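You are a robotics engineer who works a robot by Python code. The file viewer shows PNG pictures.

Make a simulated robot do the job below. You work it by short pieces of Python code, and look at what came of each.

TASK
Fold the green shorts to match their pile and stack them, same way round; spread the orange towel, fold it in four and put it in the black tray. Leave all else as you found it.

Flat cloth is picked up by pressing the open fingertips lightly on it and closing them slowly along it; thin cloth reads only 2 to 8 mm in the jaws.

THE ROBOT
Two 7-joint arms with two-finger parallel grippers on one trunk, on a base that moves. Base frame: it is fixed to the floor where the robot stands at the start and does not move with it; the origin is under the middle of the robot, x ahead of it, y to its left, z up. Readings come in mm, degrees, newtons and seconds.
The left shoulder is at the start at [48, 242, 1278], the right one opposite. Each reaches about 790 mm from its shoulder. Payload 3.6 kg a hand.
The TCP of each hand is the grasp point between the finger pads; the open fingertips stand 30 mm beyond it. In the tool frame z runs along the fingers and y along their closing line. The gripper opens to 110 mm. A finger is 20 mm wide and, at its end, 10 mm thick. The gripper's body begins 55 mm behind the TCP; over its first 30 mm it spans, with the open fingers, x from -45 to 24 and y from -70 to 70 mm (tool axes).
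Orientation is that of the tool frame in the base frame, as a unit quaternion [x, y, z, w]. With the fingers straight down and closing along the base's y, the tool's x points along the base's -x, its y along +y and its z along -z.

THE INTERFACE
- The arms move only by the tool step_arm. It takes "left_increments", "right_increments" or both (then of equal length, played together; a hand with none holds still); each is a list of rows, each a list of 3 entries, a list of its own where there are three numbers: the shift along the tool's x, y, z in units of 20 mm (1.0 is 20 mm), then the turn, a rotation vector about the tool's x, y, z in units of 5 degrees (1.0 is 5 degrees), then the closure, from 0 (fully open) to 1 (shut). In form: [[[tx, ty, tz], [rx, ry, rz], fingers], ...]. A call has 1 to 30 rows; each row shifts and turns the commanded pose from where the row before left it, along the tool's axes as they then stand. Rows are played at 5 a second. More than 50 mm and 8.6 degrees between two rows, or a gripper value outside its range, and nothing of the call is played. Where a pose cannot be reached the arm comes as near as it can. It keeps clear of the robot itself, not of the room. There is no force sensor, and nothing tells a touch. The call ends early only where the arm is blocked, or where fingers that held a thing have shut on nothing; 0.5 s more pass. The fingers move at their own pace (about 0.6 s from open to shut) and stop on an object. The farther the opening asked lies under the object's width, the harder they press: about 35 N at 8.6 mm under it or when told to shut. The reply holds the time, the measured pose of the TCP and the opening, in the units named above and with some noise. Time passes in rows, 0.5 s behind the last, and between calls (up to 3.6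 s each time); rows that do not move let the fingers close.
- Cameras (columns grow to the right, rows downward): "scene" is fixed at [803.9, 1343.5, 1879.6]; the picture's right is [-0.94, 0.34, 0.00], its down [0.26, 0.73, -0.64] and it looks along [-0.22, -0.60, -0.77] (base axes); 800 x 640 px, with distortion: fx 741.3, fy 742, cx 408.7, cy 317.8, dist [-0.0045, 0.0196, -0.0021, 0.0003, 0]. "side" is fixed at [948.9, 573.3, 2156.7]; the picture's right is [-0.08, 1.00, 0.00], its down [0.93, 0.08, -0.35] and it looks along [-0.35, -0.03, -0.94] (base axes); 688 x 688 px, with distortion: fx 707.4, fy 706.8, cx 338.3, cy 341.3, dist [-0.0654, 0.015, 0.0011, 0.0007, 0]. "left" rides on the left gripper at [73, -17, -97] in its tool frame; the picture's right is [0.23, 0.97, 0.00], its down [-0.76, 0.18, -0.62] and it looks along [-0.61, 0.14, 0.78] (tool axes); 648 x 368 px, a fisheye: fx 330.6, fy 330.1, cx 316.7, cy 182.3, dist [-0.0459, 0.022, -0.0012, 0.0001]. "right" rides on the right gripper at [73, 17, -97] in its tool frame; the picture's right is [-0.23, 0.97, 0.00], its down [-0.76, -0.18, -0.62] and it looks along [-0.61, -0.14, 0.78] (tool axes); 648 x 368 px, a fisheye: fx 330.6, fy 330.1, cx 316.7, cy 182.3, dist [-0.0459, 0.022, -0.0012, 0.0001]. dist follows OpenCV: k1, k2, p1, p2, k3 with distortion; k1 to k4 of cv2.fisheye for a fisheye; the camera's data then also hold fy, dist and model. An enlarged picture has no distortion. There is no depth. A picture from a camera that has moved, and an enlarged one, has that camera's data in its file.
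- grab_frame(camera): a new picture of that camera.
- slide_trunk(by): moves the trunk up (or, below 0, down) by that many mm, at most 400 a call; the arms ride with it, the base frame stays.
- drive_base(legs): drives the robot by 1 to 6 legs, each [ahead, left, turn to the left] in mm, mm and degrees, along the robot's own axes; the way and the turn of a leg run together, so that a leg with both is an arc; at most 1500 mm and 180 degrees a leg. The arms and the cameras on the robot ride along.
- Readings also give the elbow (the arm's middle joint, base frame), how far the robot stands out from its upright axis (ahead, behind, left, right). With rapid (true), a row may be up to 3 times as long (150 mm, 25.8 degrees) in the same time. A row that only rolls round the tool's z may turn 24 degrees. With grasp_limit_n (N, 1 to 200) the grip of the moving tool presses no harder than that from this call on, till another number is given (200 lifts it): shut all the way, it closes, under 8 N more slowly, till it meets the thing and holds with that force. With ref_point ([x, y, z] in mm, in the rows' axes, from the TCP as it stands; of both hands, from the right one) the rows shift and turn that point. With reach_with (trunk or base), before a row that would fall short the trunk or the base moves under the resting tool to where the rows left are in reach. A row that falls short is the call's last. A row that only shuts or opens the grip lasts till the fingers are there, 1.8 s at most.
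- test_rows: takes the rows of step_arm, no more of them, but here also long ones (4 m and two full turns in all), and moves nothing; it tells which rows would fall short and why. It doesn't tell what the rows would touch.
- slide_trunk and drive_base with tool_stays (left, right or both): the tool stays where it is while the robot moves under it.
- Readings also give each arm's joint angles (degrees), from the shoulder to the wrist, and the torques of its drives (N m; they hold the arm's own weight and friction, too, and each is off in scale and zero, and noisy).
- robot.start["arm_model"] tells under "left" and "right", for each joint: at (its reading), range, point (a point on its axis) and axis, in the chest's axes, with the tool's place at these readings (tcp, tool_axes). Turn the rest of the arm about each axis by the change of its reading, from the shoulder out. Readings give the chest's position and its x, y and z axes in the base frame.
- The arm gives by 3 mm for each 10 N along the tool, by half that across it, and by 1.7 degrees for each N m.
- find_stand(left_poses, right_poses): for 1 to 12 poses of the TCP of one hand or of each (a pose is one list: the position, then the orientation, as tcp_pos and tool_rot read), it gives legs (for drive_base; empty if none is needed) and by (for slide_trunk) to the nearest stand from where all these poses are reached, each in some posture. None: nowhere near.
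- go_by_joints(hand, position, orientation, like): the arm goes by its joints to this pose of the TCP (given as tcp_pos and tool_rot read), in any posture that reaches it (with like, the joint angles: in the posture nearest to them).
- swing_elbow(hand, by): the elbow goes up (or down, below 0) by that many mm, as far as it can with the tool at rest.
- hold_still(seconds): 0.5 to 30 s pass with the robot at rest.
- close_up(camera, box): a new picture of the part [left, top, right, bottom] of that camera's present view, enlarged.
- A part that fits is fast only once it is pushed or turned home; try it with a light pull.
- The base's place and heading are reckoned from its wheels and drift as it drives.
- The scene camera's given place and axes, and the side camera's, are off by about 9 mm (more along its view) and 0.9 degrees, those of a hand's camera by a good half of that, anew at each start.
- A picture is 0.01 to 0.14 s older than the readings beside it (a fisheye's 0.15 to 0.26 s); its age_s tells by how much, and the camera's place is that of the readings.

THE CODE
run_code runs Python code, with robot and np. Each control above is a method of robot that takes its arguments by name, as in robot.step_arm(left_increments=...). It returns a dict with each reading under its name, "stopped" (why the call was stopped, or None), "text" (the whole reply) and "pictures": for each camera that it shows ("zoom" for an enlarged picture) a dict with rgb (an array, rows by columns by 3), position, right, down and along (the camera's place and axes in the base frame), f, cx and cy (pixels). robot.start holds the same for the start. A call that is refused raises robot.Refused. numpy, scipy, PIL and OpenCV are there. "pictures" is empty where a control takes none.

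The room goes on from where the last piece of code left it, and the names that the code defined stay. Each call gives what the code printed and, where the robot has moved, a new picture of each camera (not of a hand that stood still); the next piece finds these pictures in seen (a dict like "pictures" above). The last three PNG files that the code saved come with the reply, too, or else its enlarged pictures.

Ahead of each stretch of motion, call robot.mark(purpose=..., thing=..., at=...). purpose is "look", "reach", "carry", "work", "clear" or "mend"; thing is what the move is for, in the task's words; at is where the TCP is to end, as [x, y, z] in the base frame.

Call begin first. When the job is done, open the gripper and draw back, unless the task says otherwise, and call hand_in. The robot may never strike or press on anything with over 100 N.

Request:
begin()

```text
The code runs in /workdir/runs/start0.
time: 0.0
left_tcp_pos: [329.2, 485.9, 961.1]
left_tool_rot: [0.001, 1.0, 0.0, 0.003]
left_grip_width: 110.0
left_joint angles: [-0.7, 91.7, -20.4, 110.0, 104.0, -77.0, 43.1]
left_joint torques: [6.2, 11.65, 6.61, 0.37, 0.08, 0.16, 0.13]
left_elbow: [75.0, 554.0, 1274.0]
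right_tcp_pos: [281.5, 32.7, 1000.2]
right_tool_rot: [-0.004, 1.0, -0.002, 0.0]
right_grip_width: 110.0
right_joint angles: [85.6, 5.7, -99.6, 115.3, -134.2, 102.1, -101.2]
right_joint torques: [11.28, -0.63, 6.48, 0.9, -0.08, 0.15, 0.04]
right_elbow: [357.0, -244.0, 1225.2]
trunk travel left (down, up): [-392.0, 371.0]
robot x, y, heading: [3.9, -0.6, -0.1]
stands out: [420.0, 270.0, 620.0, 310.0]
chest position: [28.4, 0.4, 1278.9]
chest axes: [[0.997, 0.0, -0.0779], [0.0, 1.0, -0.0002], [0.0779, 0.0002, 0.997]]
at 0 s; pictures: scene, right, left, side
```

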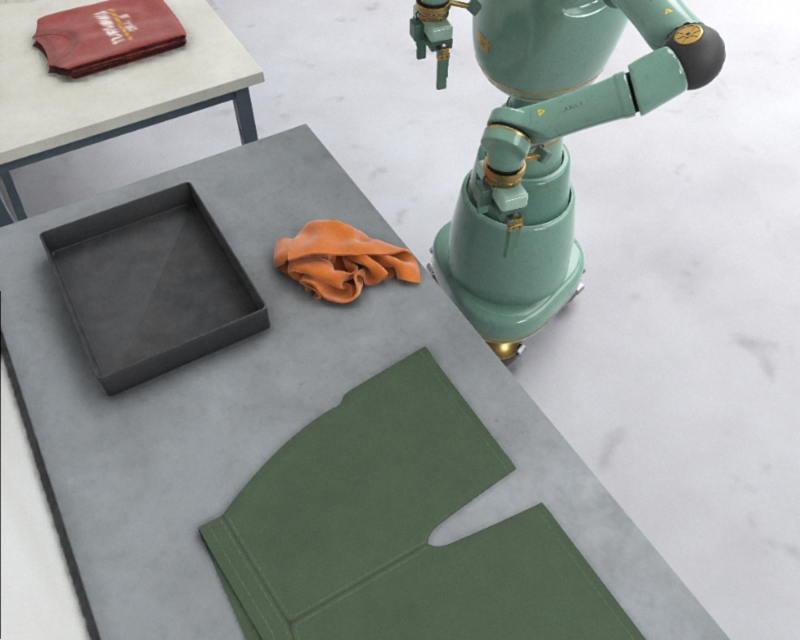

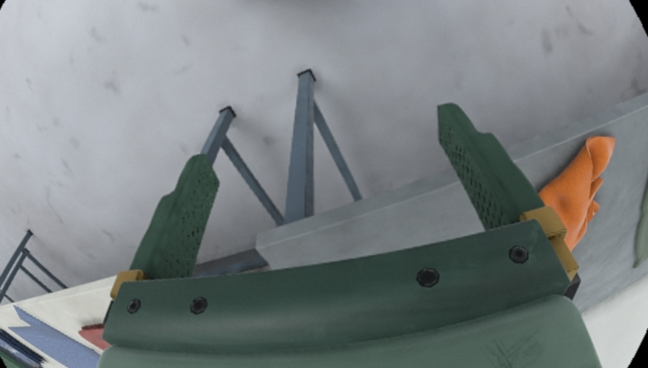

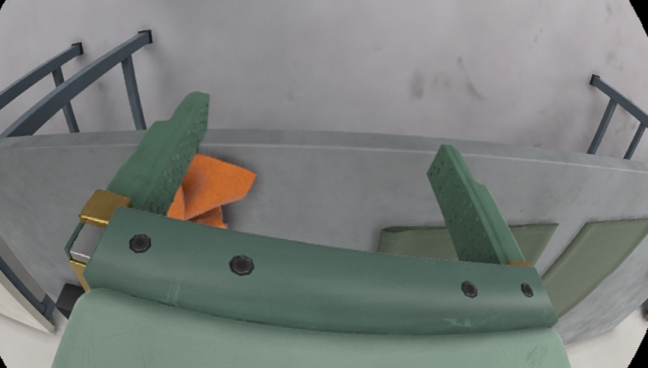

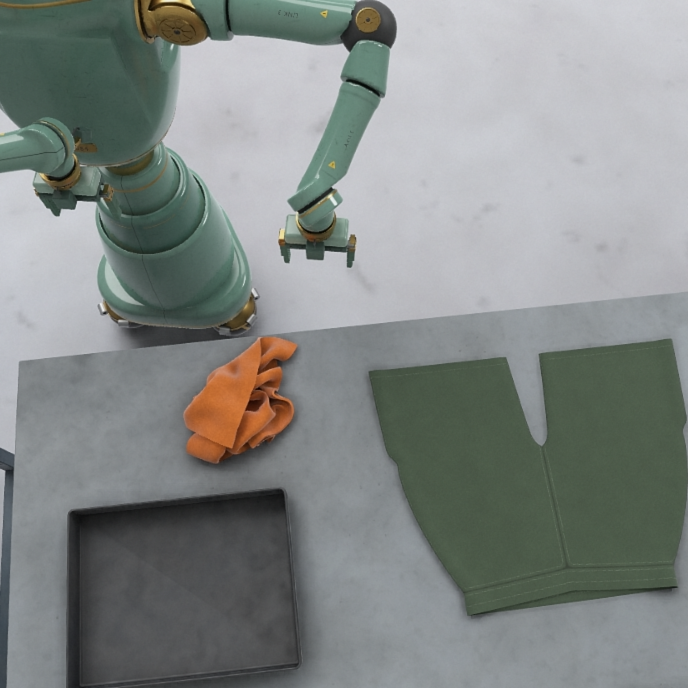

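```python
import cv2, json
from PIL import Image
print(robot.start.keys())
for k,v in robot.start['pictures'].items():
    print(k,{a:(b if a!='rgb' else b.shape) for a,b in v.items()})
print(json.dumps(robot.start['arm_model']))
print(robot.start['text'])
r=robot.close_up(camera='scene',box=[0,0,280,224])
r=robot.close_up(camera='right',box=[0,230,200,368])
r=robot.close_up(camera='side',box=[160,320,320,480])
```

```text
dict_keys(['stopped', 'text', 'time', 'left_tcp_pos', 'left_tool_rot', 'left_grip_width', 'left_joint angles', 'left_joint torques', 'left_elbow', 'right_tcp_pos', 'right_tool_rot', 'right_grip_width', 'right_joint angles', 'right_joint torques', 'right_elbow', 'trunk travel left (down, up)', 'robot x, y, heading', 'stands out', 'chest position', 'chest axes', 'pictures', 'arm_model'])
scene {'position': array([ 803.9, 1343.5, 1879.6]), 'right': array([-0.9404,  0.34  ,  0.    ]), 'down': array([ 0.2626,  0.7264, -0.6351]), 'along': array([-0.2159, -0.5972, -0.7724]), 'f': 741.3, 'cx': 408.7, 'cy': 317.8, 'fy': 742.0, 'dist': array([-0.0045,  0.0196, -0.0021,  0.0003,  0.    ]), 'model': 'radial', 'age_s': 0.113, 'rgb': (640, 800, 3)}
right {'position': array([ 209. ,   49.7, 1096.9]), 'right': array([ 0.2209,  0.9753, -0.0028]), 'down': array([ 0.7617, -0.1708,  0.6251]), 'along': array([ 0.6092, -0.1402, -0.7806]), 'f': 330.6, 'cx': 316.7, 'cy': 182.3, 'fy': 330.1, 'dist': array([-0.0459,  0.022 , -0.0012,  0.0001]), 'model': 'fisheye', 'age_s': 0.166, 'rgb': (368, 648, 3)}
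left {'position': array([ 256.4,  469. , 1058.8]), 'right': array([-2.264e-01,  9.741e-01, -8.000e-04]), 'down': array([0.7577, 0.1766, 0.6283]), 'along': array([ 0.6121,  0.1416, -0.7781]), 'f': 330.6, 'cx': 316.7, 'cy': 182.3, 'fy': 330.1, 'dist': array([-0.0459,  0.022 , -0.0012,  0.0001]), 'model': 'fisheye', 'age_s': 0.218, 'rgb': (368, 648, 3)}
side {'position': array([ 948.9,  573.3, 2156.7]), 'right': array([-0.0838,  0.9965,  0.    ]), 'down': array([ 0.9317,  0.0783, -0.3547]), 'along': array([-0.3535, -0.0297, -0.935 ]), 'f': 707.4, 'cx': 338.3, 'cy': 341.3, 'fy': 706.8, 'dist': array([-0.0654,  0.015 ,  0.0011,  0.0007,  0.    ]), 'model': 'radial', 'age_s': 0.127, 'rgb': (688, 688, 3)}
{"left": {"at": [-0.7, 91.74, -20.38, 110.04, 104.01, -76.96, 43.12], "range": [[-66.0, 170.0], [-23.0, 147.0], [-147.0, 147.0], [2.0, 144.0], [-164.0, 164.0], [-164.0, 164.0], [-172.0, 172.0]], "point": [[19.5, 173.4, 0.3], [19.5, 241.4, 0.3], [19.5, 335.0, 3.1], [46.8, 553.6, -0.7], [136.9, 550.4, -35.5], [308.6, 485.3, -103.6], [313.2, 485.3, -158.4]], "axis": [[0.0, -1.0, -0.0002], [0.9999, 0.0, -0.0118], [-0.0003, -0.9995, -0.0305], [-0.3594, 0.0286, -0.9328], [-0.8766, 0.3325, 0.3479], [-0.632, -0.6317, 0.4488], [-0.0831, -0.0006, 0.9965]], "slides": [false, false, false, false, false, false, false], "tcp": [324.4, 485.4, -293.0], "tool_axes": [[-0.9965, 0.001, -0.0831], [0.0009, 1.0, 0.0007], [0.0831, 0.0006, -0.9965]]}, "right": {"at": [85.6, 5.74, -99.56, 115.35, -134.19, 102.1, -101.17], "range": [[-66.0, 170.0], [-23.0, 147.0], [-147.0, 147.0], [2.0, 144.0], [-164.0, 164.0], [-164.0, 164.0], [-172.0, 172.0]], "point": [[19.5, -174.0, 0.2], [19.5, -242.0, 0.2], [112.4, -251.4, -6.9], [331.5, -244.6, -28.6], [326.7, -149.3, -44.1], [258.7, 32.7, -68.4], [263.0, 32.6,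 -123.2]], "axis": [[0.0, -1.0, -0.0002], [-0.0763, 0.0002, -0.9971], [0.9921, -0.0999, -0.0759], [0.0918, 0.165, 0.982], [-0.3473, 0.9295, -0.1237], [-0.8086, 0.1606, -0.5661], [0.0787, -0.0032, -0.9969]], "slides": [false, false, false, false, false, false, false], "tcp": [273.7, 32.1, -257.8], "tool_axes": [[-0.9969, -0.0065, -0.0787], [-0.0062, 1.0, -0.0037], [0.0787, -0.0032, -0.9969]]}}
time: 0.0
left_tcp_pos: [329.2, 485.9, 961.1]
left_tool_rot: [0.001, 1.0, 0.0, 0.003]
left_grip_width: 110.0
left_joint angles: [-0.7, 91.7, -20.4, 110.0, 104.0, -77.0, 43.1]
left_joint torques: [6.2, 11.65, 6.61, 0.37, 0.08, 0.16, 0.13]
left_elbow: [75.0, 554.0, 1274.0]
right_tcp_pos: [281.5, 32.7, 1000.2]
right_tool_rot: [-0.004, 1.0, -0.002, 0.0]
right_grip_width: 110.0
right_joint angles: [85.6, 5.7, -99.6, 115.3, -134.2, 102.1, -101.2]
right_joint torques: [11.28, -0.63, 6.48, 0.9, -0.08, 0.15, 0.04]
right_elbow: [357.0, -244.0, 1225.2]
trunk travel left (down, up): [-392.0, 371.0]
robot x, y, heading: [3.9, -0.6, -0.1]
stands out: [420.0, 270.0, 620.0, 310.0]
chest position: [28.4, 0.4, 1278.9]
chest axes: [[0.997, 0.0, -0.0779], [0.0, 1.0, -0.0002], [0.0779, 0.0002, 0.997]]
at 0 s; pictures: 002_zoom.png, 003_zoom.png, 004_zoom.png
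```

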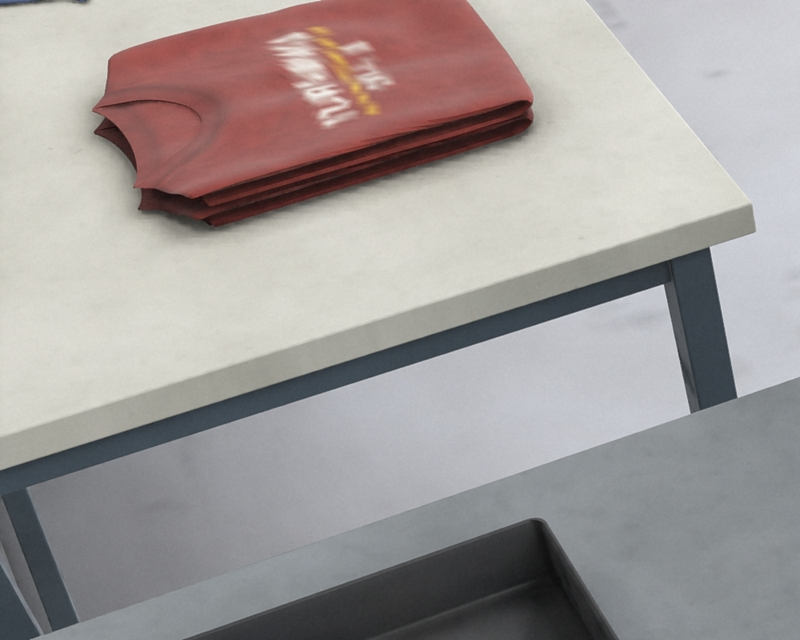

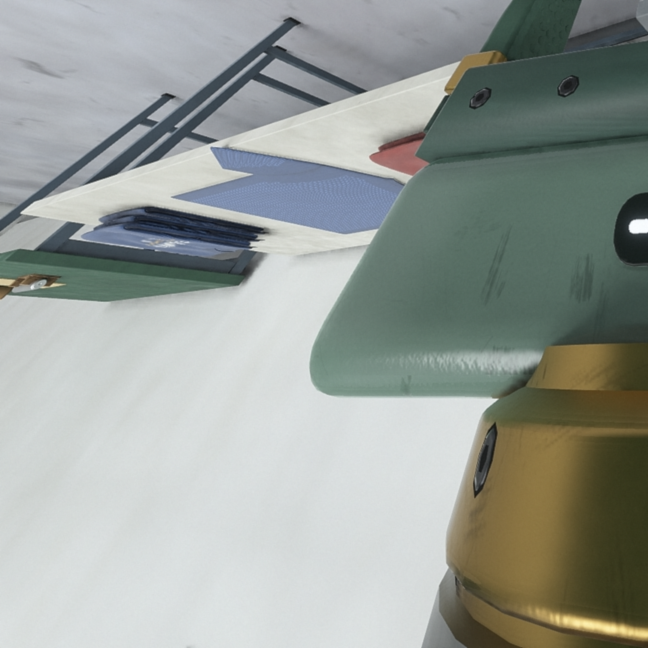

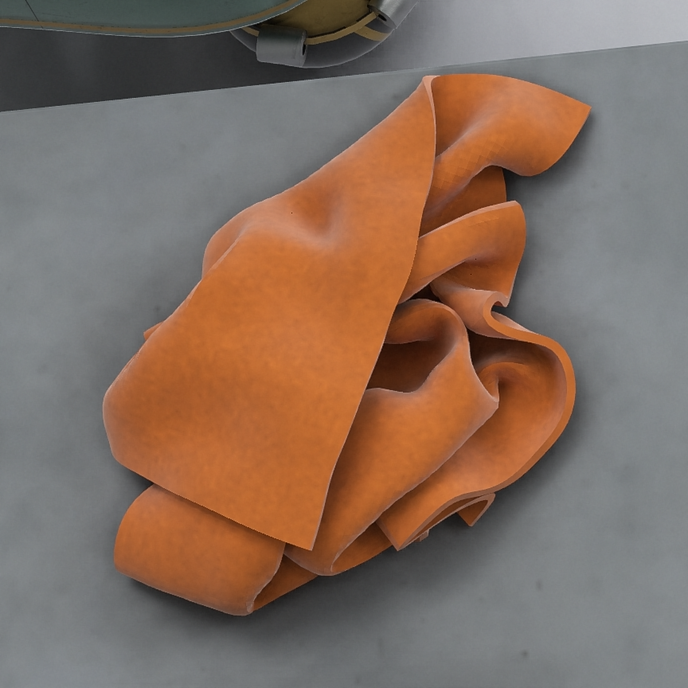

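```python
r=robot.close_up(camera='left',box=[500,160,648,368])
r=robot.close_up(camera='right',box=[0,290,90,368])
r=robot.close_up(camera='side',box=[350,300,688,640])
```

```text
at 0 s; pictures: 005_zoom.png, 006_zoom.png, 007_zoom.png
```

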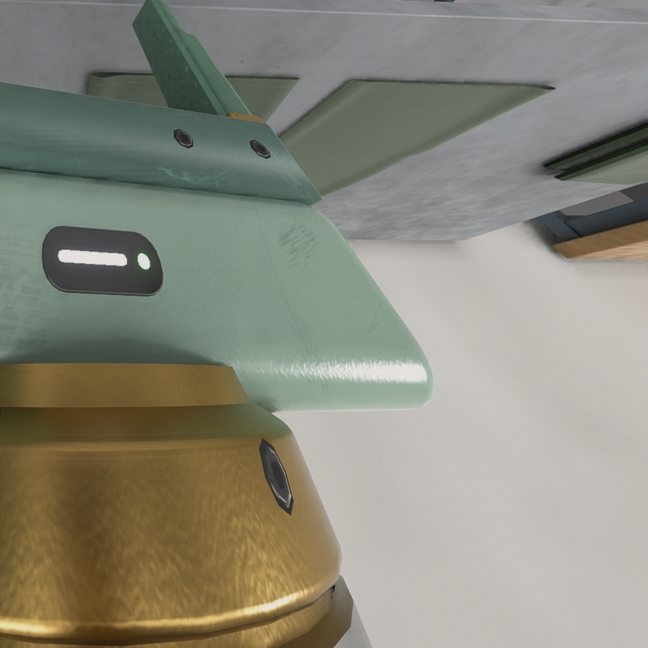

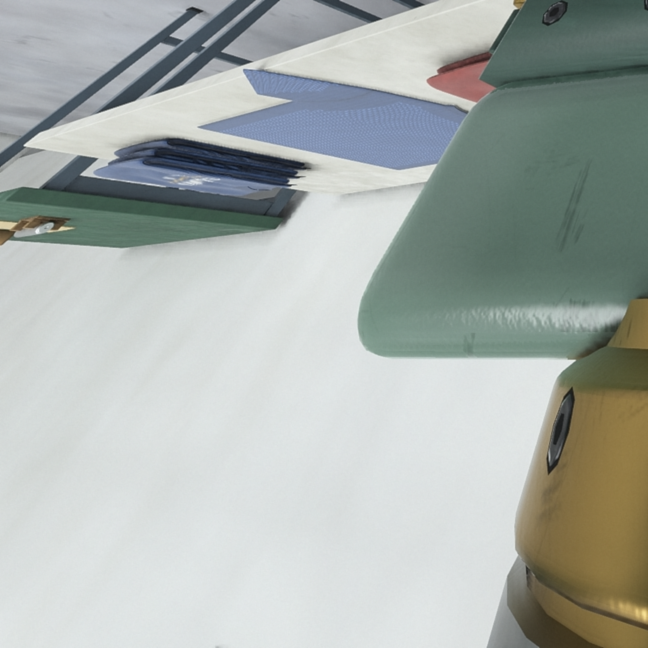

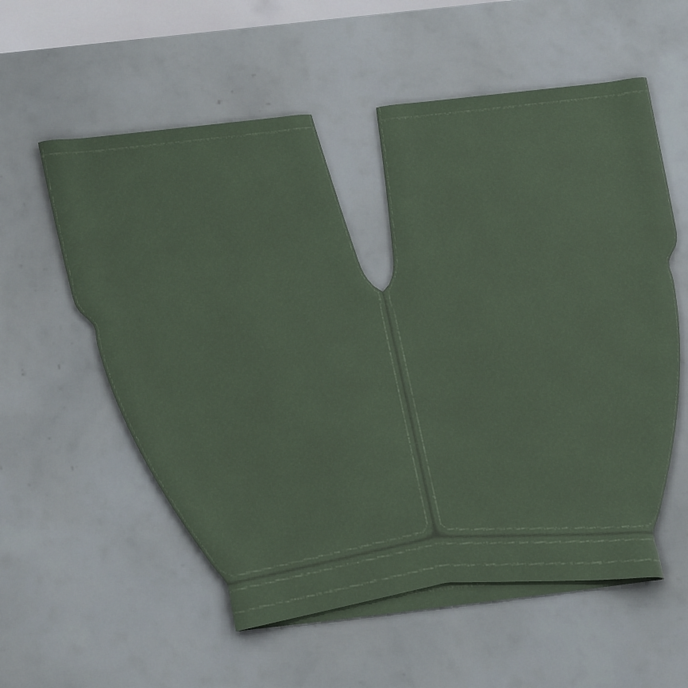

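```python
from scipy.spatial.transform import Rotation as R
from scipy.optimize import least_squares
def Kof(p): return np.array([[p['f'],0,p['cx']],[0,p.get('fy',p['f']),p['cy']],[0,0,1.]])
def Rof(p): return np.array([p['right'],p['down'],p['along']],float)
def ray(p,uv):
    uv=np.array(uv,float).reshape(-1,1,2)
    m=p.get('model',None)
    if m=='fisheye':
        n=cv2.fisheye.undistortPoints(uv,Kof(p),np.array(p['dist'],float)).reshape(-1,2)
    elif m=='radial':
        n=cv2.undistortPoints(uv,Kof(p),np.array(p['dist'],float)).reshape(-1,2)
    else:
        n=(uv.reshape(-1,2)-[p['cx'],p['cy']])/[p['f'],p.get('fy',p['f'])]
    d=np.c_[n,np.ones(len(n))]@Rof(p)
    return d/np.linalg.norm(d,axis=1,keepdims=True)
def onz(p,uv,z):
    d=ray(p,uv); o=np.array(p['position'],float)
    t=(z-o[2])/d[:,2]
    return (o+d*t[:,None]).squeeze()
def proj(p,P):
    P=np.array(P,float).reshape(-1,3)
    c=(P-np.array(p['position']))@Rof(p).T
    m=p.get('model',None)
    if m=='fisheye':
        r=np.hypot(c[:,0],c[:,1])+1e-9; th=np.arctan2(r,c[:,2]); k=p['dist']
        td=th*(1+k[0]*th**2+k[1]*th**4+k[2]*th**6+k[3]*th**8)
        x=c[:,0]/r*td; y=c[:,1]/r*td
    else:
        x=c[:,0]/c[:,2]; y=c[:,1]/c[:,2]
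        if m=='radial':
            k1,k2,p1,p2,k3=p['dist']; r2=x*x+y*y; s=1+k1*r2+k2*r2**2+k3*r2**3
            x,y=x*s+2*p1*x*y+p2*(r2+2*x*x), y*s+p1*(r2+2*y*y)+2*p2*x*y
    return np.c_[x*p['f']+p['cx'],y*p.get('fy',p['f'])+p['cy']].squeeze()
def tri(*obs):
    A=np.zeros((3,3));b=np.zeros(3);L=[]
    for p,uv in obs:
        d=ray(p,uv)[0];o=np.array(p['position'],float)
        M=np.eye(3)-np.outer(d,d);A+=M;b+=M@o;L.append((M,o))
    X=np.linalg.solve(A,b)
    return X.round(1),[round(float(np.linalg.norm(M@(X-o))),1) for M,o in L]
S=robot.start['pictures']
np.set_printoptions(suppress=True,precision=1,linewidth=150)
pairs={'tablecorner':((307,124),(20,361)),'hemR_out':((426,347),(369,371)),'hemR_in':((515,468),(506,357)),'hemL_in':((542,503),(539,353)),'crotch':((429,543),(542,446)),'waistR':((199,527),(468,616)),'trayc1':((189,183),(68,511)),'trayc2':((266,307),(285,489)),'trayc3':((103,380),(301,665)),'towelcorner':((420,283),(297,345))}
for k,(a,b) in pairs.items(): print(k,tri((S['scene'],a),(S['side'],b)))
print(tri((S['left'],(380,228)),(S['side'],(369,371)),(S['scene'],(426,347))))
print(tri((S['left'],(558,223)),(S['side'],(506,357)),(S['scene'],(515,468))))
print(tri((S['left'],(256,175)),(S['side'],(297,345)),(S['scene'],(420,283))))
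print(tri((S['right'],(257,234)),(S['side'],(20,361)),(S['scene'],(307,124))))
```

```text
tablecorner (array([ 536.2, -109.5,  820.3]), [3.6, 3.6])
hemR_out (array([500.9, 597. , 818. ]), [0.1, 0.1])
hemR_in (array([450.5, 870.2, 817.4]), [2.5, 2.5])
hemL_in (array([435.6, 937.8, 814.8]), [2.8, 2.8])
crotch (array([625.5, 940. , 818.1]), [0.5, 0.5])
waistR (array([943.5, 803. , 825.2]), [1.4, 1.4])
trayc1 (array([828.6,  75. , 874.4]), [1.6, 1.6])
trayc2 (array([754.8, 460.8, 878.4]), [1.6, 1.6])
trayc3 (array([1043.5,  518.2,  871.3]), [2.3, 2.3])
towelcorner (array([457.3, 448.2, 817.6]), [0.3, 0.3])
(array([498.9, 596. , 813.2]), [1.6, 1.1, 2.2])
(array([448.3, 868.4, 808.6]), [2.9, 4.9, 2.5])
(array([455.8, 450.4, 815.2]), [5.7, 2.6, 3.5])
(array([ 528.6, -118.5,  798. ]), [15.5, 4.8, 13.8])
at 0 s; pictures: none, as the robot has not moved
```

```python
def ortho(p,z,x0,x1,y0,y1,s=1.0,grid=100,name=None):
    # image: up = +x, left = +y (as robot sees)
    xs=np.arange(x1,x0,-1/s); ys=np.arange(y1,y0,-1/s)
    X,Y=np.meshgrid(xs,ys,indexing='ij')
    P=np.c_[X.ravel(),Y.ravel(),np.full(X.size,z)]
    uv=proj(p,P).reshape(X.shape+(2,)).astype(np.float32)
    im=cv2.remap(np.ascontiguousarray(p['rgb']),uv[...,0],uv[...,1],cv2.INTER_CUBIC)
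    if grid:
        ov=im.copy()
        for x in range(int(np.ceil(x0/grid))*grid,int(x1),grid):
            r=int((x1-x)*s); cv2.line(ov,(0,r),(im.shape[1],r),(255,255,0),1); cv2.putText(im,str(x),(2,r-2),0,0.4,(255,255,0),1);cv2.putText(ov,str(x),(2,r-2),0,0.4,(255,255,0),1)
        for y in range(int(np.ceil(y0/grid))*grid,int(y1),grid):
            c=int((y1-y)*s); cv2.line(ov,(c,0),(c,im.shape[0]),(255,255,0),1); cv2.putText(im,str(y),(c+2,12),0,0.4,(255,255,0),1);cv2.putText(ov,str(y),(c+2,12),0,0.4,(255,255,0),1)
        im=cv2.addWeighted(im,0.7,ov,0.3,0)
    if name: Image.fromarray(im).save(name)
    return im
ortho(S['side'],815,200,1300,-300,1400,0.7,name='o1.png')
ortho(S['scene'],815,200,1400,-700,1400,0.6,name='o2.png')
ortho(S['left'],815,200,1300,400,2200,0.6,name='o3.png');
```

```text
at 0 s; pictures: o1.png, o2.png, o3.png
```

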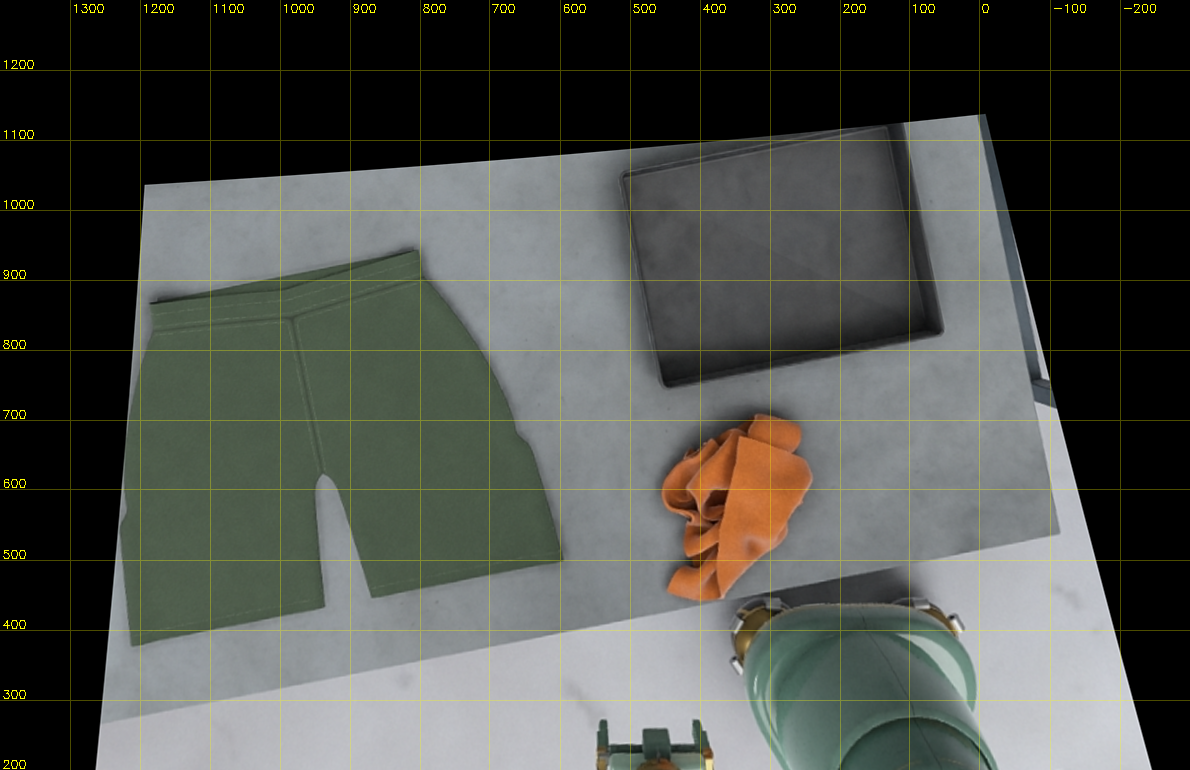

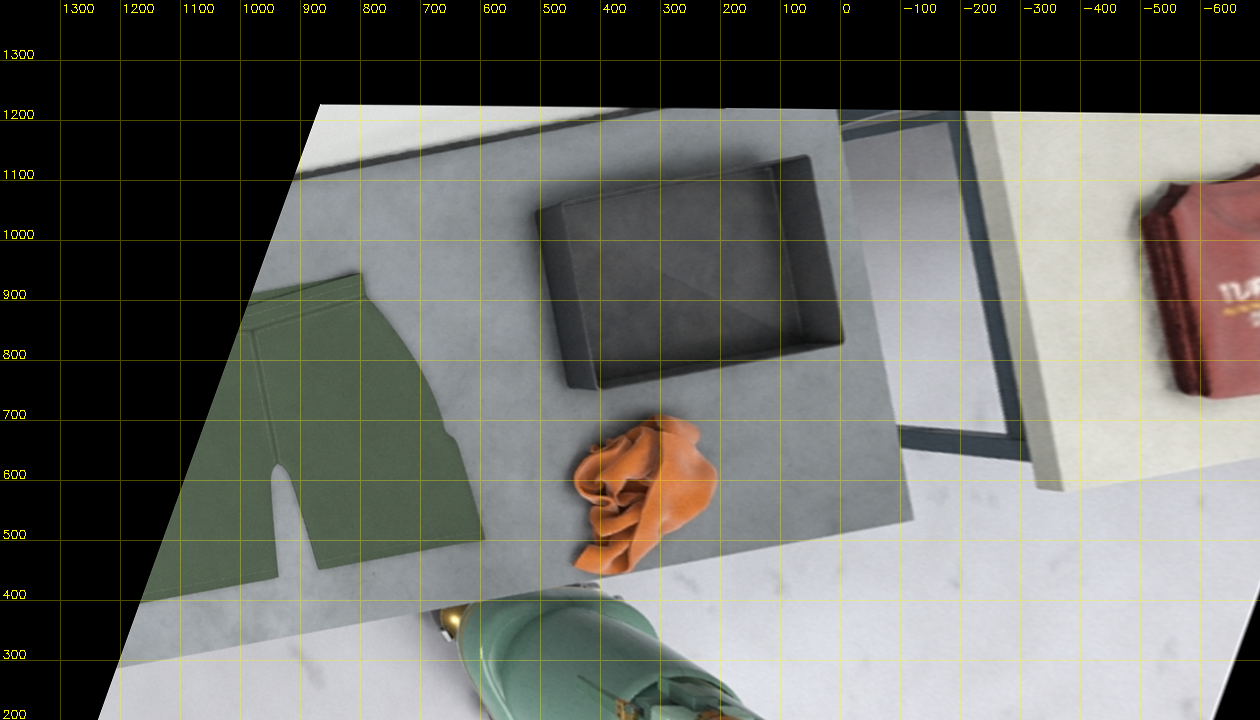

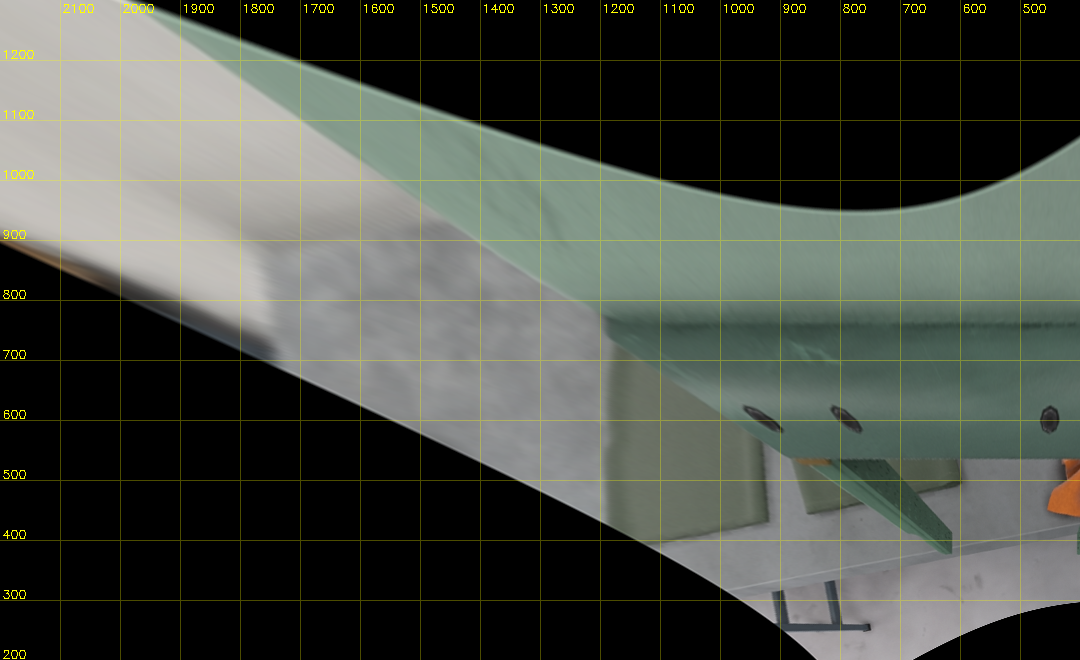

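```python
a=robot.close_up(camera='left',box=[600,190,648,290])['pictures']['zoom']
print({k:v for k,v in a.items() if k!='rgb'})
b=robot.close_up(camera='side',box=[600,250,688,688])['pictures']['zoom']
print({k:v for k,v in b.items() if k!='rgb'})
```

```text
{'position': array([ 256.4,  469. , 1058.8]), 'right': array([-0.2,  1. , -0. ]), 'down': array([0.8, 0.2, 0.6]), 'along': array([ 0.6,  0.1, -0.8]), 'f': 1113.1, 'cx': -1338.4, 'cy': -17.6, 'age_s': 0.218}
{'position': array([ 948.9,  573.3, 2156.7]), 'right': array([-0.1,  1. ,  0. ]), 'down': array([ 0.9,  0.1, -0.4]), 'along': array([-0.4, -0. , -0.9]), 'f': 1082.5, 'cx': 133.8, 'cy': 142.4, 'age_s': 0.127}
at 0 s; pictures: 008_zoom.png, 009_zoom.png
```

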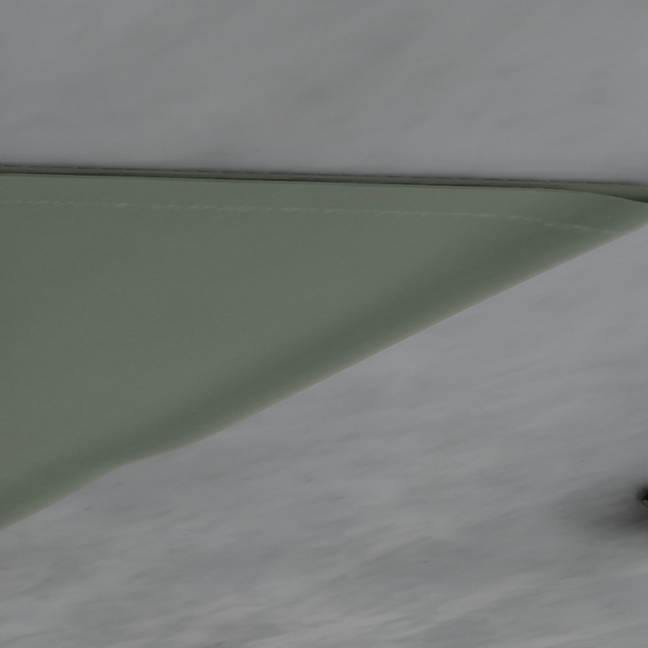

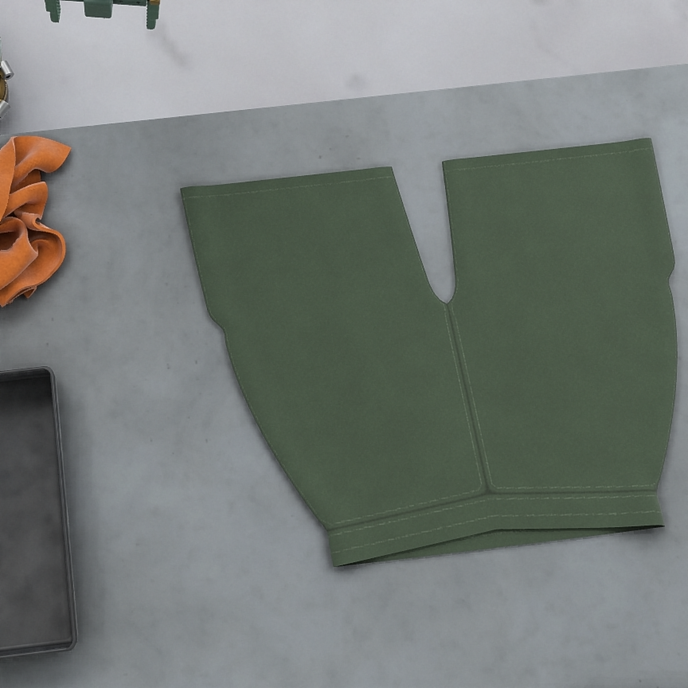

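```python
for box in ([610,240,648,330],[600,200,648,368]):
    a=robot.close_up(camera='left',box=box)['pictures']['zoom']
    print({k:v for k,v in a.items() if k!='rgb'})
ortho(a,815,100,1300,900,2200,0.6,name='o3.png');
Image.fromarray(a['rgb']).save('z.png')
```

```text
{'position': array([ 256.4,  469. , 1058.8]), 'right': array([-0.2,  1. , -0. ]), 'down': array([0.8, 0.2, 0.6]), 'along': array([ 0.6,  0.1, -0.8]), 'f': 343.4, 'cx': -88.5, 'cy': -88.5, 'age_s': 0.218}
{'position': array([ 256.4,  469. , 1058.8]), 'right': array([-0.2,  1. , -0. ]), 'down': array([0.8, 0.2, 0.6]), 'along': array([ 0.6,  0.1, -0.8]), 'f': 313.2, 'cx': -23.8, 'cy': -23.8, 'age_s': 0.218}
at 0 s; pictures: o3.png, z.png
```

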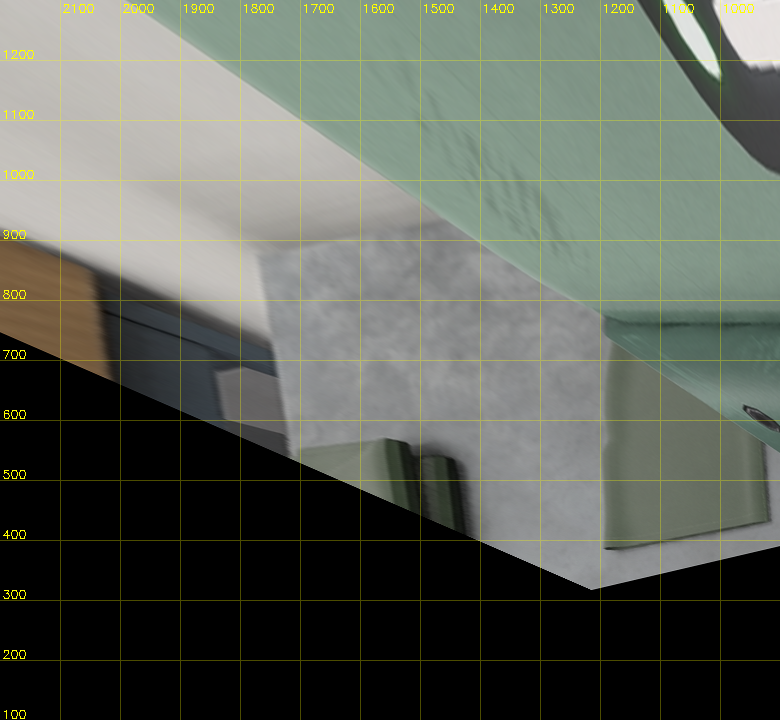

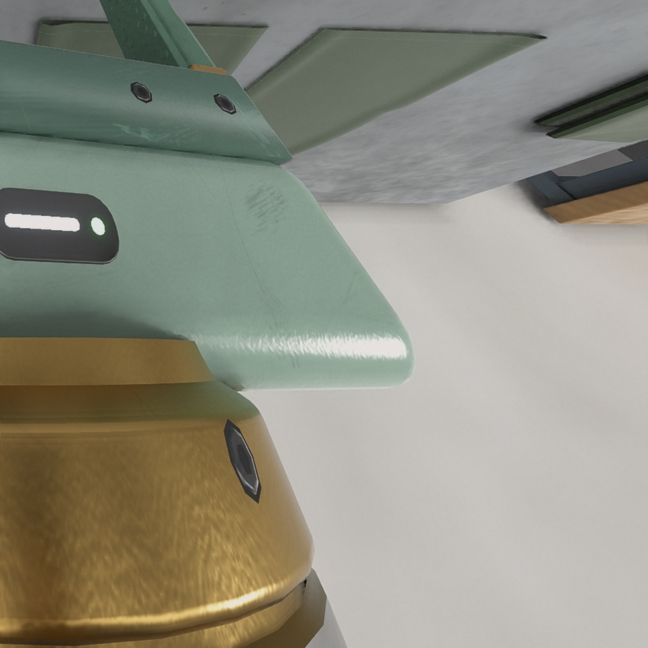

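```python
a=robot.close_up(camera='scene',box=[380,0,740,380])['pictures']['zoom']
im=a['rgb'].copy()
for z in range(0,1400,100):
    for rad,col in ((0,(255,0,0)),(150,(255,255,0)),(250,(0,0,255))):
        uv=proj(a,[rad,0,z]); cv2.circle(im,(int(uv[0]),int(uv[1])),2,col,-1)
        if rad==250: cv2.putText(im,str(z),(int(uv[0])-40,int(uv[1])),0,0.4,col,1)
Image.fromarray(im).save('a.png')
b=robot.close_up(camera='side',box=[0,0,400,400])['pictures']['zoom']
Image.fromarray(b['rgb']).save('b.png')
TH=np.radians(11.0); O=np.array([536,-112.]); U=np.array([np.cos(TH),np.sin(TH),0]); V=np.array([-np.sin(TH),np.cos(TH),0]); Z=np.array([0,0,1.])
def W(u,v,z): return np.r_[O,0]+u*U+v*V+z*Z
def T(P):
    P=np.array(P,float); d=P-np.r_[O,0]; return np.stack([d@U,d@V,P[...,2]],-1)
qd=(R.from_euler('z',TH)*R.from_quat([0,1,0,0])).as_quat()
for u in (100,300,450,560):
    r=robot.find_stand(left_poses=[list(W(u,1200,842))+list(qd)],right_poses=[list(W(u,830,842))+list(qd)])
    print(u,r['text'])
```

```text
100 legs: [[225.0, 600.0, 0.0]]
by: 0.0
300 legs: [[300.0, 675.0, 0.0]]
by: -100.0
450 legs: [[300.0, 675.0, 0.0], [0.0, 0.0, 15.0]]
by: -100.0
560 legs: None
by: None
at 0 s; pictures: scene, side, a.png, b.png
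```

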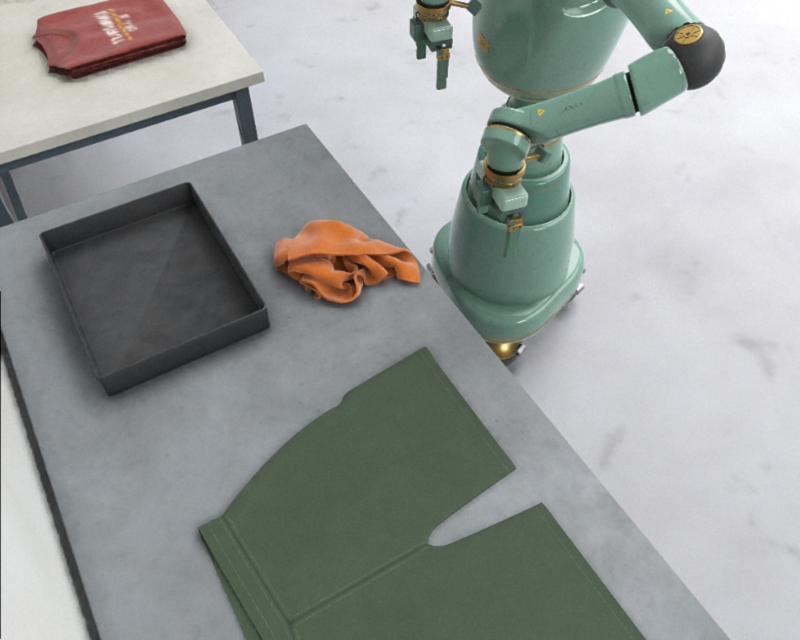

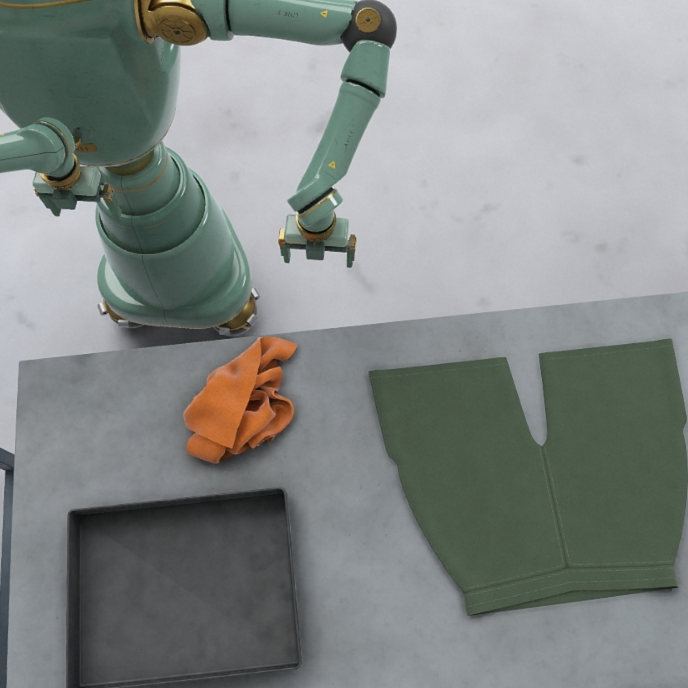

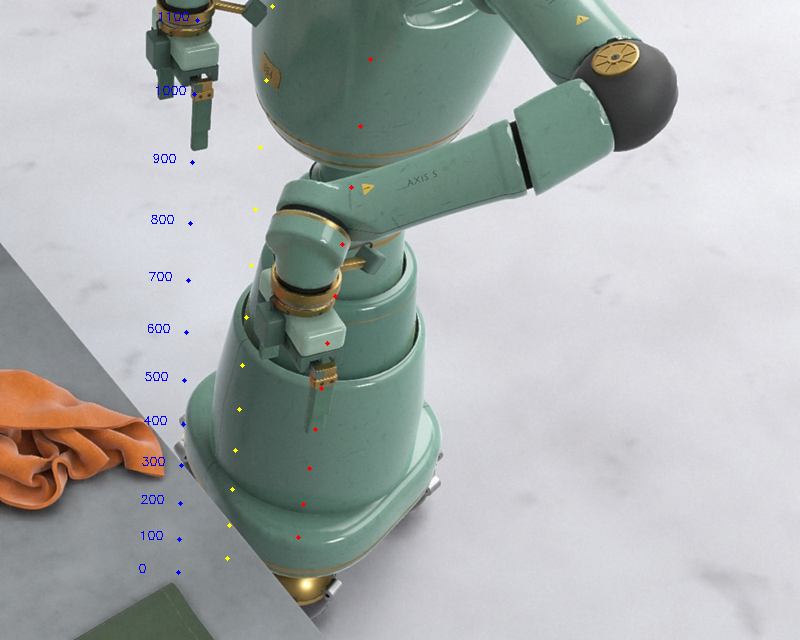

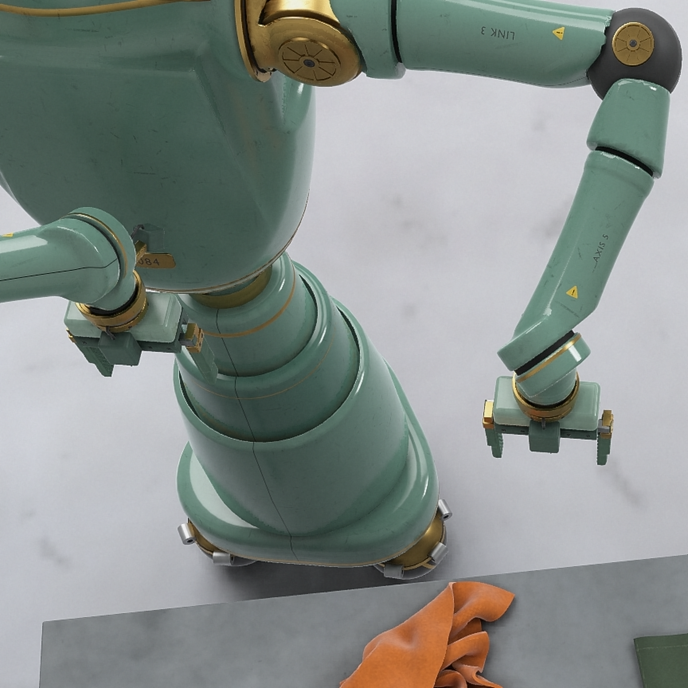

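```python
AM=robot.start['arm_model']
def rotm(a,t):
    a=np.array(a,float);a/=np.linalg.norm(a)
    K=np.array([[0,-a[2],a[1]],[a[2],0,-a[0]],[-a[1],a[0],0]])
    return np.eye(3)+np.sin(t)*K+(1-np.cos(t))*K@K
def fk(h,q,full=False):
    m=AM[h];Rm=np.eye(3);t=np.zeros(3);pts=[];axs=[]
    for i in range(7):
        p=np.array(m['point'][i]);a=np.array(m['axis'][i])
        pts.append(Rm@p+t);axs.append(Rm@a)
        Ri=rotm(a,np.radians(q[i]-m['at'][i]))
        t=Rm@(p-Ri@p)+t;Rm=Rm@Ri
    P=Rm@np.array(m['tcp'])+t;Rt=Rm@np.array(m['tool_axes']).T
    return (P,Rt,np.array(pts),np.array(axs)) if full else (P,Rt)
def ik(h,P,Rt,q0,it=60):
    q=np.array(q0,float);rg=np.array(AM[h]['range'])
    for _ in range(it):
        p,r,pts,axs=fk(h,q,True)
        e=np.r_[P-p,200*R.from_matrix(Rt@r.T).as_rotvec()]
        if np.linalg.norm(e)<0.3: break
        J=np.r_[np.cross(axs,p-pts).T,200*axs.T]
        dq=J.T@np.linalg.solve(J@J.T+400*np.eye(6),e)
        dq*=min(1,0.3/np.abs(dq).max())
        q=np.clip(q+np.degrees(dq),rg[:,0]+2,rg[:,1]-2)
    return q,np.linalg.norm(e)
st=robot.start
C0=np.array(st['chest position']);A0=np.array(st['chest axes']).T
for h in ('left','right'):
    p,r=fk(h,st[h+'_joint angles']);print(C0+A0@p,st[h+'_tcp_pos'])
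def Rtool(yaw=0,pitch=0,roll=0,head=TH):
    # fingers down; yaw about z; pitch>0 leans fingertips toward heading+yaw
    return (R.from_euler('z',head+np.radians(yaw))*R.from_euler('y',-np.radians(pitch))*R.from_euler('x',np.radians(roll))*R.from_quat([0,1,0,0])).as_matrix()
for dz in (0,-60,-100):
  for pitch in (0,20,35,50):
    best=0;q=[50,20,-30,80,0,0,0]
    for x in range(450,900,10):
        P=A0.T@(np.array([x,242,840])-C0-[0,0,dz]);Rt=A0.T@Rtool(0,pitch,0,0)
        q2,e=ik('left',P,Rt,q if x>450 else st['left_joint angles'],100)
        if e<1: best=x;q=q2
        else: break
    print(dz,pitch,best,np.round(q))
# probe find_stand for trunk effect
q0=[0,1,0,0]
for x,z in ((560,840),(600,840),(640,840),(680,840),(720,840),(760,840),(800,840),(850,840)):
    r=robot.find_stand(left_poses=[[x,242,z]+q0]);print(x,z,r['legs'],r['by'])
```

```text
[328.9 485.9 961.1] [329.2, 485.9, 961.1]
[ 281.3   32.5 1000.3] [281.5, 32.7, 1000.2]
0 0 590 [ 60.   9. -42.  29.  67. -92.  38.]
0 20 650 [ 58.   9. -40.  28.  51. -66.  29.]
0 35 690 [ 62.   4. -41.  13.  44. -38.  18.]
0 50 700 [ 54.  10. -48.  28.  23. -24.  38.]
-60 0 620 [ 70.   6. -43.  18.  70. -94.  35.]
-60 20 680 [ 68.   7. -41.  21.  55. -69.  27.]
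-60 35 710 [ 62.   9. -41.  29.  45. -53.  28.]
-60 50 740 [ 66.   4. -46.  11.  40. -22.  18.]
-100 0 630 [  73.    7.  -43.   22.   74. -101.   39.]
-100 20 690 [ 70.   8. -41.  25.  58. -76.  31.]
-100 35 730 [ 70.   6. -41.  20.  48. -53.  24.]
-100 50 750 [ 64.  10. -46.  28.  36. -35.  30.]
560 840 [] -200.0
600 840 [[75.0, 0.0, 0.0]] -100.0
640 840 [[75.0, 0.0, 0.0]] -200.0
680 840 [[150.0, 0.0, 0.0]] -100.0
720 840 [[150.0, 0.0, 0.0]] -200.0
760 840 [[225.0, 0.0, 0.0]] -100.0
800 840 [[225.0, 0.0, 0.0]] -200.0
850 840 [[225.0, 0.0, 0.0]] -300.0
at 0 s; pictures: scene, side
```

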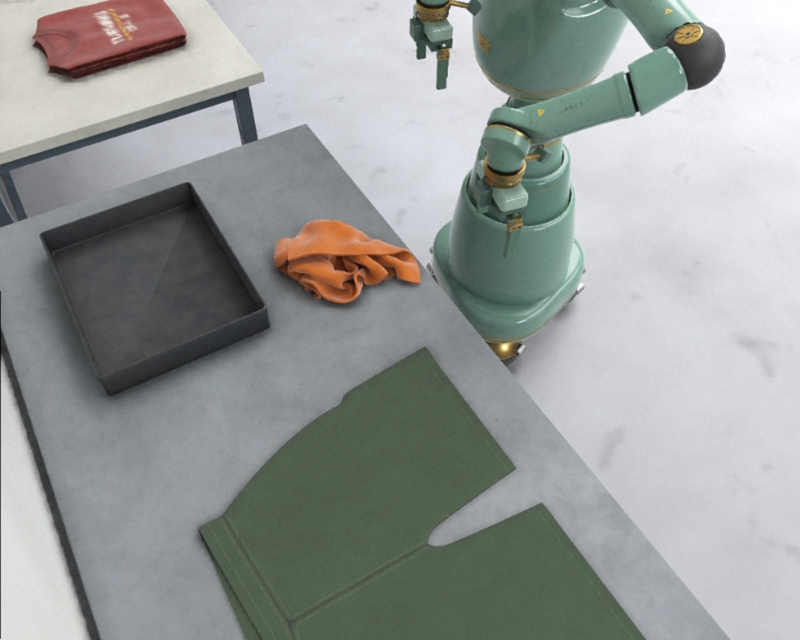

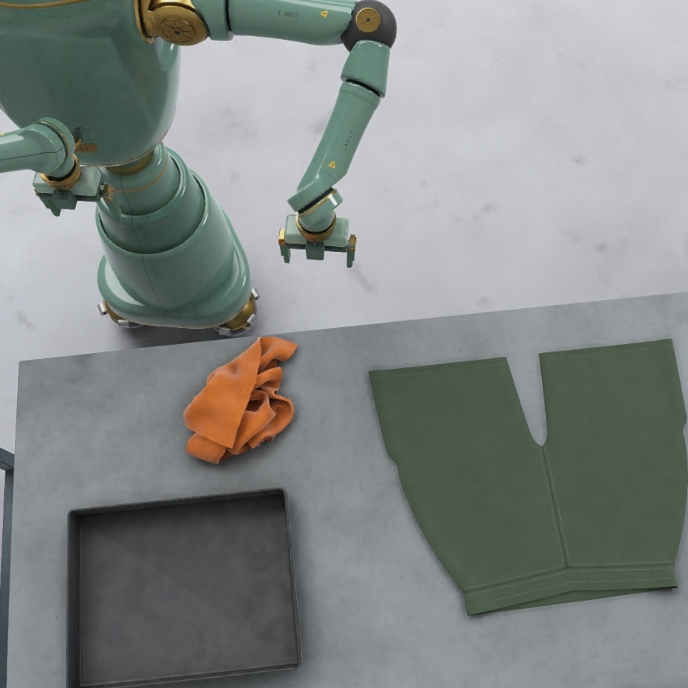

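```python
from scipy.interpolate import CubicSpline, PchipInterpolator
from scipy.spatial.transform import Slerp
last=dict(robot.start)
CMD={}
GR={'left':0.0,'right':0.0}
def meas(h,r=None):
    r=r or last
    return np.array(r[h+'_tcp_pos'],float),R.from_quat(r[h+'_tool_rot']).as_matrix()
def sync(hs=('left','right')):
    for h in hs: CMD[h]=meas(h)
sync()
def upd(r):
    for k,v in r.items(): last[k]=v
    return r
def torows(h,poses):
    P,Rm=CMD[h];rows=[]
    for p,r,g in poses:
        t=Rm.T@(np.array(p)-P)/20;w=np.degrees(R.from_matrix(Rm.T@r).as_rotvec())/5
        rows.append([[float(x) for x in t],[float(x) for x in w],float(np.clip(g,0,1))]);P,Rm=np.array(p,float),r
    return rows
def curve(h,wps,vmax=42,wmax=7.5,n=None,ease=True,start=None):
    # wps: list of (P,R,grip) ; None keeps the former value
    P0,R0,g0=start or (CMD[h][0],CMD[h][1],GR[h])
    Ps=[np.array(P0,float)];Rs=[R0];gs=[g0]
    for w in wps:
        Ps.append(Ps[-1] if w[0] is None else np.array(w[0],float));Rs.append(Rs[-1] if len(w)<2 or w[1] is None else w[1]);gs.append(gs[-1] if len(w)<3 or w[2] is None else w[2])
    d=[max(np.linalg.norm(Ps[i+1]-Ps[i])/vmax,np.degrees(R.from_matrix(Rs[i].T@Rs[i+1]).magnitude())/wmax,0.3) for i in range(len(Ps)-1)]
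    s=np.r_[0,np.cumsum(d)]
    fp=PchipInterpolator(s,np.array(Ps)) if len(Ps)>2 else (lambda x:Ps[0]+(Ps[1]-Ps[0])*x/s[-1])
    fr=Slerp(s,R.from_matrix(np.array(Rs)))
    N=n or int(np.ceil(s[-1]+(1.5 if ease else 0)))
    while True:
        w=np.ones(N)
        if ease and N>=4: w[0]=0.55;w[-1]=0.45;w[-2]=0.85
        ss=np.minimum(np.cumsum(w)/w.sum()*s[-1],s[-1])
        out=[(np.array(fp(x)),fr(x).as_matrix(),float(np.interp(x,s,gs))) for x in ss]
        pr=[(Ps[0],Rs[0],0)]+out
        if n or all(np.linalg.norm(a[0]-b[0])<49 and np.degrees(R.from_matrix(a[1].T@b[1]).magnitude())<8.4 for a,b in zip(pr,pr[1:])): return out
        N+=1
def both(wl,wr,**k):
    n=max(len(curve('left',wl,**k)),len(curve('right',wr,**k)))
    return dict(left=curve('left',wl,n=n,**k),right=curve('right',wr,n=n,**k))
def show(r=None):
    r=r or last
    for h in ('left','right'):
        p,rm=meas(h,r)
        print(h,'T',T(p),'err',T(p)-T(CMD[h][0]),'rot err %.1f'%np.degrees(R.from_matrix(rm.T@CMD[h][1]).magnitude()),'w',r[h+'_grip_width'],'q',r[h+'_joint angles'],'elb',T(r[h+'_elbow']))
    print('t',r['time'],'stopped',r['stopped'],'base',r['robot x, y, heading'],T(list(r['robot x, y, heading'][:2])+[0])[:2],'chest',T(r['chest position']))
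def play(left=None,right=None,test=False,**kw):
    tr={h:p for h,p in (('left',left),('right',right)) if p}
    n=max(len(p) for p in tr.values())
    for h in tr: tr[h]=list(tr[h])+[tr[h][-1]]*(n-len(tr[h]))
    if test:
        k=int(np.ceil(n/30));idx=list(range(n-1,-1,-k))[::-1]
        r=robot.test_rows(**{h+'_increments':torows(h,[p[i] for i in idx]) for h,p in tr.items()});print(r['text']);return r
    nch=int(np.ceil(n/30));sz=int(np.ceil(n/nch))
    for i in range(0,n,sz):
        r=upd(robot.step_arm(**{h+'_increments':torows(h,p[i:i+sz]) for h,p in tr.items()},**kw))
        for h,p in tr.items():
            e=p[i:i+sz][-1];CMD[h]=(np.array(e[0],float),e[1]);GR[h]=e[2]
        if r['stopped']:
            print('STOPPED',r['text']);break
    return r
def drive_to(u,v,head,**kw):
    # head in degrees relative to table forward; arc leg
    x,y,hd=last['robot x, y, heading'];G=W(u,v,0);d=G[:2]-[x,y];a=np.radians(hd)
    dl=np.array([d[0]*np.cos(a)+d[1]*np.sin(a),-d[0]*np.sin(a)+d[1]*np.cos(a)])
    dth=np.degrees(TH)+head-hd;t=np.radians(dth)
    if abs(t)>1e-4:
        M=np.array([[np.sin(t),-(1-np.cos(t))],[1-np.cos(t),np.sin(t)]])/t;dl=np.linalg.solve(M,dl)
    leg=[float(dl[0]),float(dl[1]),float(dth)];print('leg',np.round(leg,1))
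    r=upd(robot.drive_base(legs=[leg],**kw));sync();return r
tgt=np.array([345,520,1105.])
robot.mark(purpose='look',thing='pile of green shorts',at=tgt.tolist())
r=play(left=curve('left',[(tgt,Rtool(0,0,0,0))]));show()
robot.mark(purpose='reach',thing='green shorts and their pile',at=W(45,1620,1105).tolist())
r=drive_to(-300,1100,0);print(r['text']);show()
```

```text
left T [ -66.8  657.  1105.3] err [0.1 0.2 0.3] rot err 0.3 w 110.0 q [8.0, 111.4, -19.0, 106.4, 131.2, -83.1, 32.9] elb [-334.8  725.1 1384.1]
right T [-221.9  190.7  999.8] err [ 0.3  0.1 -0.4] rot err 0.0 w 110.0 q [85.6, 5.7, -99.6, 115.2, -134.2, 102.0, -101.2] elb [-201.   -95.4 1224.2]
t 1.6 stopped None base [3.9, -0.6, -0.1] [-501.1  210.9] chest [-476.9  207.1 1278.9]
leg [114.3 905.8  11.1]
time: 7.6
left_tcp_pos: [256.8, 1490.1, 1105.1]
left_tool_rot: [-0.1, 0.995, 0.0, 0.002]
left_grip_width: 110.0
left_joint angles: [7.9, 111.5, -18.9, 106.4, 131.3, -83.1, 32.9]
left_joint torques: [6.38, 12.05, 6.99, -2.09, 0.06, 0.24, 0.07]
left_elbow: [-17.0, 1450.0, 1384.2]
right_tcp_pos: [292.5, 999.6, 1000.6]
right_tool_rot: [-0.104, 0.995, -0.003, 0.0]
right_grip_width: 110.0
right_joint angles: [85.6, 5.8, -99.5, 115.4, -134.1, 102.1, -101.2]
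right_joint torques: [10.89, -0.38, 5.93, 0.74, -0.13, 0.14, 0.04]
right_elbow: [422.1, 743.1, 1225.0]
trunk travel left (down, up): [-392.0, 371.0]
robot x, y, heading: [24.9, 911.6, 11.5]
stands out: [420.0, 290.0, 600.0, 310.0]
chest position: [50.5, 917.4, 1279.0]
chest axes: [[0.9768, 0.1997, -0.0777], [-0.2004, 0.9797, -0.0007], [0.076, 0.0162, 0.997]]
left T [  31.6 1625.9 1105.1] err [0. 0. 0.] rot err 0.0 w 110.0 q [7.9, 111.5, -18.9, 106.4, 131.3, -83.1, 32.9] elb [-244.8 1638.8 1384.2]
right T [ -26.9 1137.6 1000.6] err [0. 0. 0.] rot err 0.0 w 110.0 q [85.6, 5.8, -99.5, 115.4, -134.1, 102.1, -101.2] elb [  51.4  861.1 1225. ]
t 7.6 stopped None base [24.9, 911.6, 11.5] [-306.4 1102.3] chest [-280.2 1103.1 1279. ]
at 8 s; pictures: scene, right, left, side
```

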